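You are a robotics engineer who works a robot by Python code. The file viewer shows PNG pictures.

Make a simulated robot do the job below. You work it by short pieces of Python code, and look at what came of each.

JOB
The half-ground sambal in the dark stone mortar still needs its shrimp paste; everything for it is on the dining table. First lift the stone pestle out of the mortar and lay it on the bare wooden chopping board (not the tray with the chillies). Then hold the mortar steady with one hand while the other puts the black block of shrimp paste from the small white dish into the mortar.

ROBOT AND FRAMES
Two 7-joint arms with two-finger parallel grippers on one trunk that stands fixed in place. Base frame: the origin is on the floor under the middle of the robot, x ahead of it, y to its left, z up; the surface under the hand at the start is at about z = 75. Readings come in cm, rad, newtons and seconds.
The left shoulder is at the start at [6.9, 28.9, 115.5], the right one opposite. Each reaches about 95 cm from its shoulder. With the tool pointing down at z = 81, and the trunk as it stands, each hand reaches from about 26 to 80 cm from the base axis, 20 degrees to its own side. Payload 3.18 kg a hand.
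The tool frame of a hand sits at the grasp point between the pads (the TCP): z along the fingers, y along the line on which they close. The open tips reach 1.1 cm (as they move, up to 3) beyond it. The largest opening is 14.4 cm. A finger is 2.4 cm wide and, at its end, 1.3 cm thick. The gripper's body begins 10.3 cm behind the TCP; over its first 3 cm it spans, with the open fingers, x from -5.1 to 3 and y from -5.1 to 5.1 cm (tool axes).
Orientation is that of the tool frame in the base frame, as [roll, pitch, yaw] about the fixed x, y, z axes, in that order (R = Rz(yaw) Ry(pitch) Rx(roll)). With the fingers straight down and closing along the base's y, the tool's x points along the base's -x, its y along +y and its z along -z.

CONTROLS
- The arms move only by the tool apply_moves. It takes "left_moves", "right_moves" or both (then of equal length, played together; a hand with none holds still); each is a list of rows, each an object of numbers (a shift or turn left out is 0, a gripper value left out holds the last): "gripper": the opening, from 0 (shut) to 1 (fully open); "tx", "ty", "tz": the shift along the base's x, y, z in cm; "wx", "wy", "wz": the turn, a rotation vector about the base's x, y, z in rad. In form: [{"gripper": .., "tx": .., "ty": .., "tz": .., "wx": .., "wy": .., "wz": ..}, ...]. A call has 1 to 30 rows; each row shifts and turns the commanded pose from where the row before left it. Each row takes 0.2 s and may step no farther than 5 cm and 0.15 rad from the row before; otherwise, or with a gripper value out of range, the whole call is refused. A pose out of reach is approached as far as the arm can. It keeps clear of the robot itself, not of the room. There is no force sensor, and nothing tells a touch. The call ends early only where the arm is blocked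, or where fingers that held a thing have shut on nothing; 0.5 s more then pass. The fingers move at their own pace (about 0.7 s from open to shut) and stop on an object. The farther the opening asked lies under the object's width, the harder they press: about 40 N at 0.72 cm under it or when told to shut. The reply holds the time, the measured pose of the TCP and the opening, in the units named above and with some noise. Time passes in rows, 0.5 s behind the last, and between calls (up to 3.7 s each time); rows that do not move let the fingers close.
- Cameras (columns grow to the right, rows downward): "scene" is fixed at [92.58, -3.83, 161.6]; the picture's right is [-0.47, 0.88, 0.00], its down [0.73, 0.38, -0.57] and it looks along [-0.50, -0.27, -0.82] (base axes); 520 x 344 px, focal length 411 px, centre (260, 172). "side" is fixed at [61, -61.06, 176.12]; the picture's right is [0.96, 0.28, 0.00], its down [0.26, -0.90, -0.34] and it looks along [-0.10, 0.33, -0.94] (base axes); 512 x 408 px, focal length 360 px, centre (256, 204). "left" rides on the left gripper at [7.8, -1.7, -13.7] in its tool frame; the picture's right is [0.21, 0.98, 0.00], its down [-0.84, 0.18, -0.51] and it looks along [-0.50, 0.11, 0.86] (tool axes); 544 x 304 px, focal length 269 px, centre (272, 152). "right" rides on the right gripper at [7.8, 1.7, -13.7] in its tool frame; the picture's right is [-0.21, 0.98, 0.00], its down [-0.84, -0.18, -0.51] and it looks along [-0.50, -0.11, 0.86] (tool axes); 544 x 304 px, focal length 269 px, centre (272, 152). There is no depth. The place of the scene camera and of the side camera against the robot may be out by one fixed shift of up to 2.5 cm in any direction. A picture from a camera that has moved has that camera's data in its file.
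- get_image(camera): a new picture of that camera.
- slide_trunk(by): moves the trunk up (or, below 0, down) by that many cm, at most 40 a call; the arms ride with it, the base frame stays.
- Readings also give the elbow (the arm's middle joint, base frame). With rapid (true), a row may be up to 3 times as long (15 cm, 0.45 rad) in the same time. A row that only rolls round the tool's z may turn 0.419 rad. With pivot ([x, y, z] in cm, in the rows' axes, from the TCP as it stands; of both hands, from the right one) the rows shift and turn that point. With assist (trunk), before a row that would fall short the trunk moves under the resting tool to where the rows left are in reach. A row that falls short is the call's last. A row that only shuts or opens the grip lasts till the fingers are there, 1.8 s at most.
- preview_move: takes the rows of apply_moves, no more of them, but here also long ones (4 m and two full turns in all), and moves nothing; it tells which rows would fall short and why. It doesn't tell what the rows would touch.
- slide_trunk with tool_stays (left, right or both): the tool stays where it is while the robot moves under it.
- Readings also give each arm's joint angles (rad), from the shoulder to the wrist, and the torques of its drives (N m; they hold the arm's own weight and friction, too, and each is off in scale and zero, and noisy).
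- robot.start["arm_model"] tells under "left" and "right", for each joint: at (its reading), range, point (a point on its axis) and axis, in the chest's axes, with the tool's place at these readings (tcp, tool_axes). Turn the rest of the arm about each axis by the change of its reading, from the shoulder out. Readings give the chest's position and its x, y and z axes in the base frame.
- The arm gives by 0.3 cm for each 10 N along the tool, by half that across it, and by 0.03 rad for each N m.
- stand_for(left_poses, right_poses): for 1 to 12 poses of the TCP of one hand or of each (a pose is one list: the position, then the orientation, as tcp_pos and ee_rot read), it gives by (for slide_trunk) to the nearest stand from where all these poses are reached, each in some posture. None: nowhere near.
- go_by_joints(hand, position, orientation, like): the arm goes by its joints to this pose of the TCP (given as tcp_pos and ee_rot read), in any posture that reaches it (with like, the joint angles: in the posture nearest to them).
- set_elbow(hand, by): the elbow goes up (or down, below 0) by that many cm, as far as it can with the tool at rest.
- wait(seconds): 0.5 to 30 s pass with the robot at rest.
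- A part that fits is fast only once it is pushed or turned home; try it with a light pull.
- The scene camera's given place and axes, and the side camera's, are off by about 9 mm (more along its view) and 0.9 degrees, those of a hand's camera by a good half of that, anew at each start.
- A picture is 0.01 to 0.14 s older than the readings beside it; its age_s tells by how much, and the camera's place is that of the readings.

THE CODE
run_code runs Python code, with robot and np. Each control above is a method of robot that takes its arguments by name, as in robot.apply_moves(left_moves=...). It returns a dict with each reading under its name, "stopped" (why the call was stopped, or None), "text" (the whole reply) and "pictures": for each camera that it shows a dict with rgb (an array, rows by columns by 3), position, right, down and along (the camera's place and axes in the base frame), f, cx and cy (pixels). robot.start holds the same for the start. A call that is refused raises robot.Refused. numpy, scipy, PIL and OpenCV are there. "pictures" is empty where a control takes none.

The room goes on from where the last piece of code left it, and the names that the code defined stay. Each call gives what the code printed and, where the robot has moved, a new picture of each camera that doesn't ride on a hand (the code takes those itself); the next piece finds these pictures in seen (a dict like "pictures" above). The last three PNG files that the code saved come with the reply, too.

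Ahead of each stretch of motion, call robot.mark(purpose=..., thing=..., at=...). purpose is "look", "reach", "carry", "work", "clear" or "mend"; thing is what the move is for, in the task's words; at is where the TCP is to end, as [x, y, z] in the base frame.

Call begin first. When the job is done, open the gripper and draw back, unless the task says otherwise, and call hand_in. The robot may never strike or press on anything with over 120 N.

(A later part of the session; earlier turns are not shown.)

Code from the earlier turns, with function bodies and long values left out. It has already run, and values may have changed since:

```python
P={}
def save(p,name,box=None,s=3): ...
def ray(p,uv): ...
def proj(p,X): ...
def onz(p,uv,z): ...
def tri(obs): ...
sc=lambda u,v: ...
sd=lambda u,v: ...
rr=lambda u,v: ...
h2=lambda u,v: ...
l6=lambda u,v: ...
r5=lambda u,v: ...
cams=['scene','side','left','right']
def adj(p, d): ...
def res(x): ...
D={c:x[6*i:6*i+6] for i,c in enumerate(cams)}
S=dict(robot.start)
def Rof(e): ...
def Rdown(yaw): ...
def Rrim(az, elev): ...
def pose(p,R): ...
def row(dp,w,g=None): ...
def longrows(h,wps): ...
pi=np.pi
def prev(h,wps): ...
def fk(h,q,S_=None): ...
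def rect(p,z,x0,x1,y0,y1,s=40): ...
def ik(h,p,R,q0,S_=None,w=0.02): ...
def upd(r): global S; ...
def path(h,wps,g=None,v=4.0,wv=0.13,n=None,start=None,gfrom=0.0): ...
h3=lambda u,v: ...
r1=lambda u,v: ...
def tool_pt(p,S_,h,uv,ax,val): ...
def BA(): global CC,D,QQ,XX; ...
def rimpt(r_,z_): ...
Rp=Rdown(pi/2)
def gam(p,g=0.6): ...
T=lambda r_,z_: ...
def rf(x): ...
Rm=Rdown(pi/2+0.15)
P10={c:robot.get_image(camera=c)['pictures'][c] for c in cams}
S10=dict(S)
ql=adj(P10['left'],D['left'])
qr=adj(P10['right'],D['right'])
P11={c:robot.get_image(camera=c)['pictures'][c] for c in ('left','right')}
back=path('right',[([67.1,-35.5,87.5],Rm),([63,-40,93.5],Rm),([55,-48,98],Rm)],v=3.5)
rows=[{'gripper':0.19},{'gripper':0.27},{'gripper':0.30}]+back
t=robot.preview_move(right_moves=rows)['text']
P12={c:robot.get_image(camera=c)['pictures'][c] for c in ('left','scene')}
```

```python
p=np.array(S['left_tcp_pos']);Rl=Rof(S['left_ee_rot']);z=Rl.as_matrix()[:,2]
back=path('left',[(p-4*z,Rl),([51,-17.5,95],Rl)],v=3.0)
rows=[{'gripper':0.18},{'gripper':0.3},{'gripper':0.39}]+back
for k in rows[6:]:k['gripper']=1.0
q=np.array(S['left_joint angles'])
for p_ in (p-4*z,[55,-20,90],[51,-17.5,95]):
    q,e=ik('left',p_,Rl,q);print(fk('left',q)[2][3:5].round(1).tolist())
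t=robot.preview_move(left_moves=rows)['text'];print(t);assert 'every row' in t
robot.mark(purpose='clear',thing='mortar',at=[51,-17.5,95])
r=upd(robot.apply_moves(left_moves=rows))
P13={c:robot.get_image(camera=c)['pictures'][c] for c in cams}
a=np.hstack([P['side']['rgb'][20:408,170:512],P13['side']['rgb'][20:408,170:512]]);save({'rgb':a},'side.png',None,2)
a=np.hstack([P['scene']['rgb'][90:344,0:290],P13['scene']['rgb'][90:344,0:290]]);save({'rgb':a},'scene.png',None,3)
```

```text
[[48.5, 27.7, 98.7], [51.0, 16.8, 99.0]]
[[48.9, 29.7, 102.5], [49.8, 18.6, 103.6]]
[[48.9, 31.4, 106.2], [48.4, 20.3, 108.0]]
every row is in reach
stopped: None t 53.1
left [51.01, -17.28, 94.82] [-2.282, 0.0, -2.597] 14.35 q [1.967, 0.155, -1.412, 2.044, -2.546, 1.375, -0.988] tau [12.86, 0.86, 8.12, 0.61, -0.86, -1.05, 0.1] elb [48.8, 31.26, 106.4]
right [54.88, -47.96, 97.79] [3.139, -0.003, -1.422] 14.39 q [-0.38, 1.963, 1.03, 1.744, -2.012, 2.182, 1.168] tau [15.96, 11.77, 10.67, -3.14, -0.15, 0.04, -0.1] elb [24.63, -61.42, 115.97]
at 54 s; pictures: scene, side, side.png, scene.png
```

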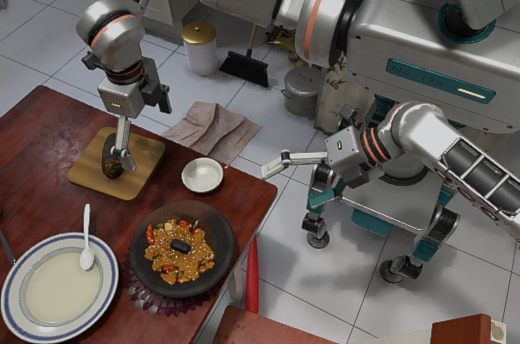

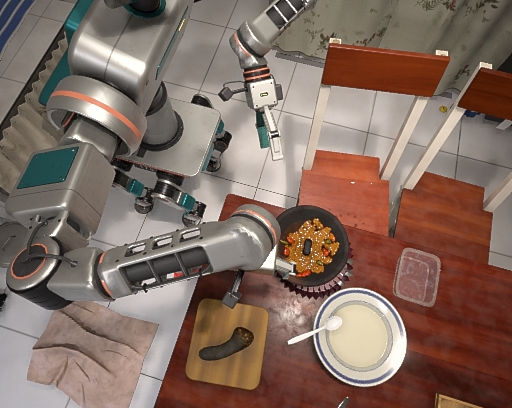

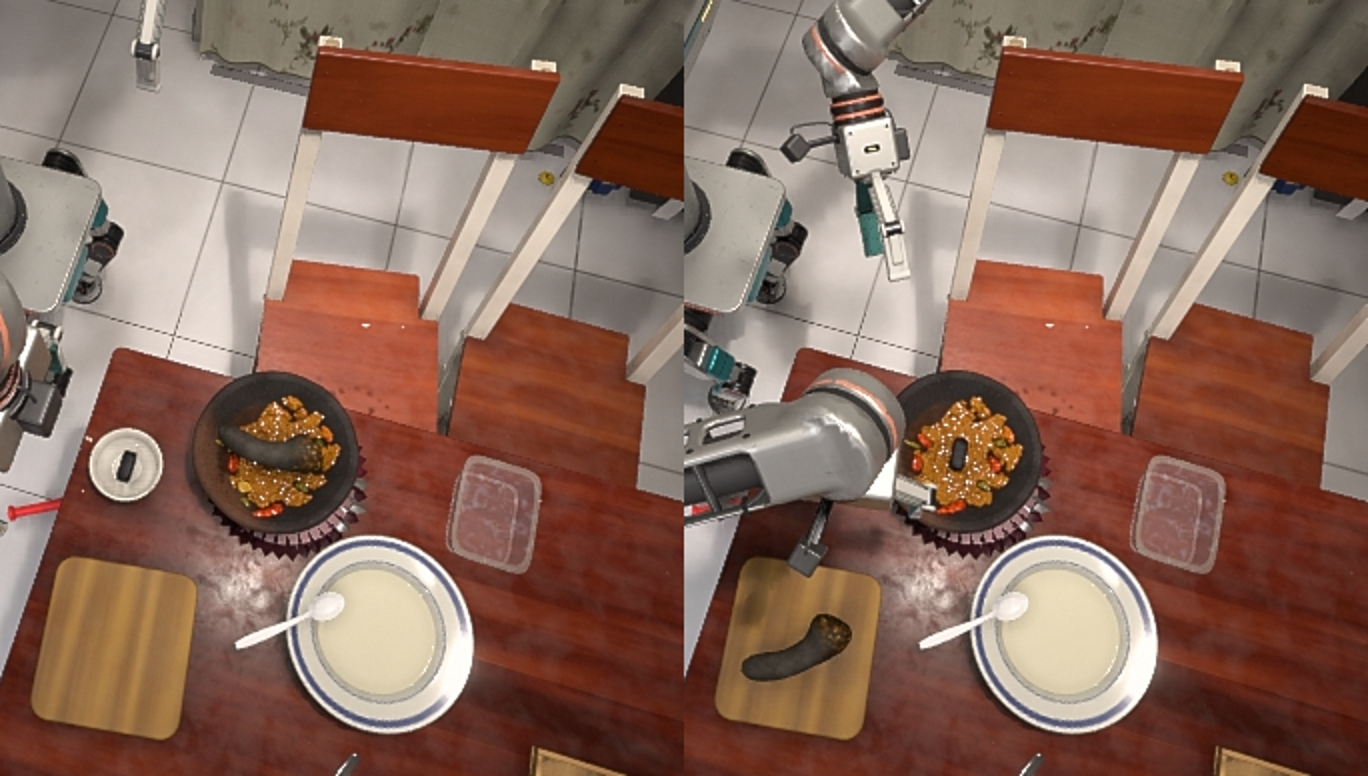

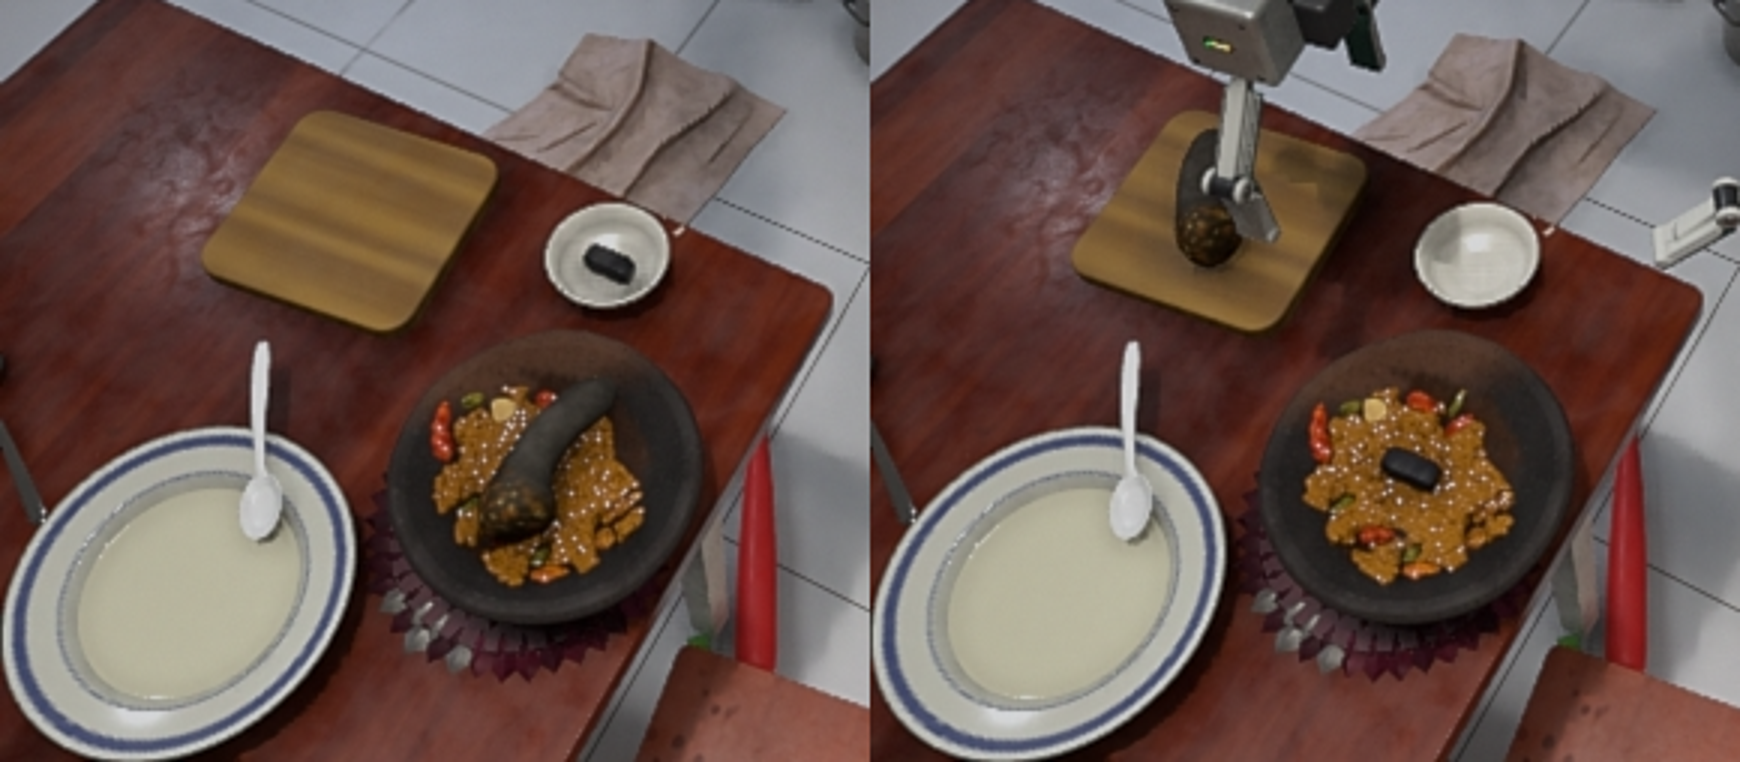

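Request:
hand_in()

```text
Handed in.
```

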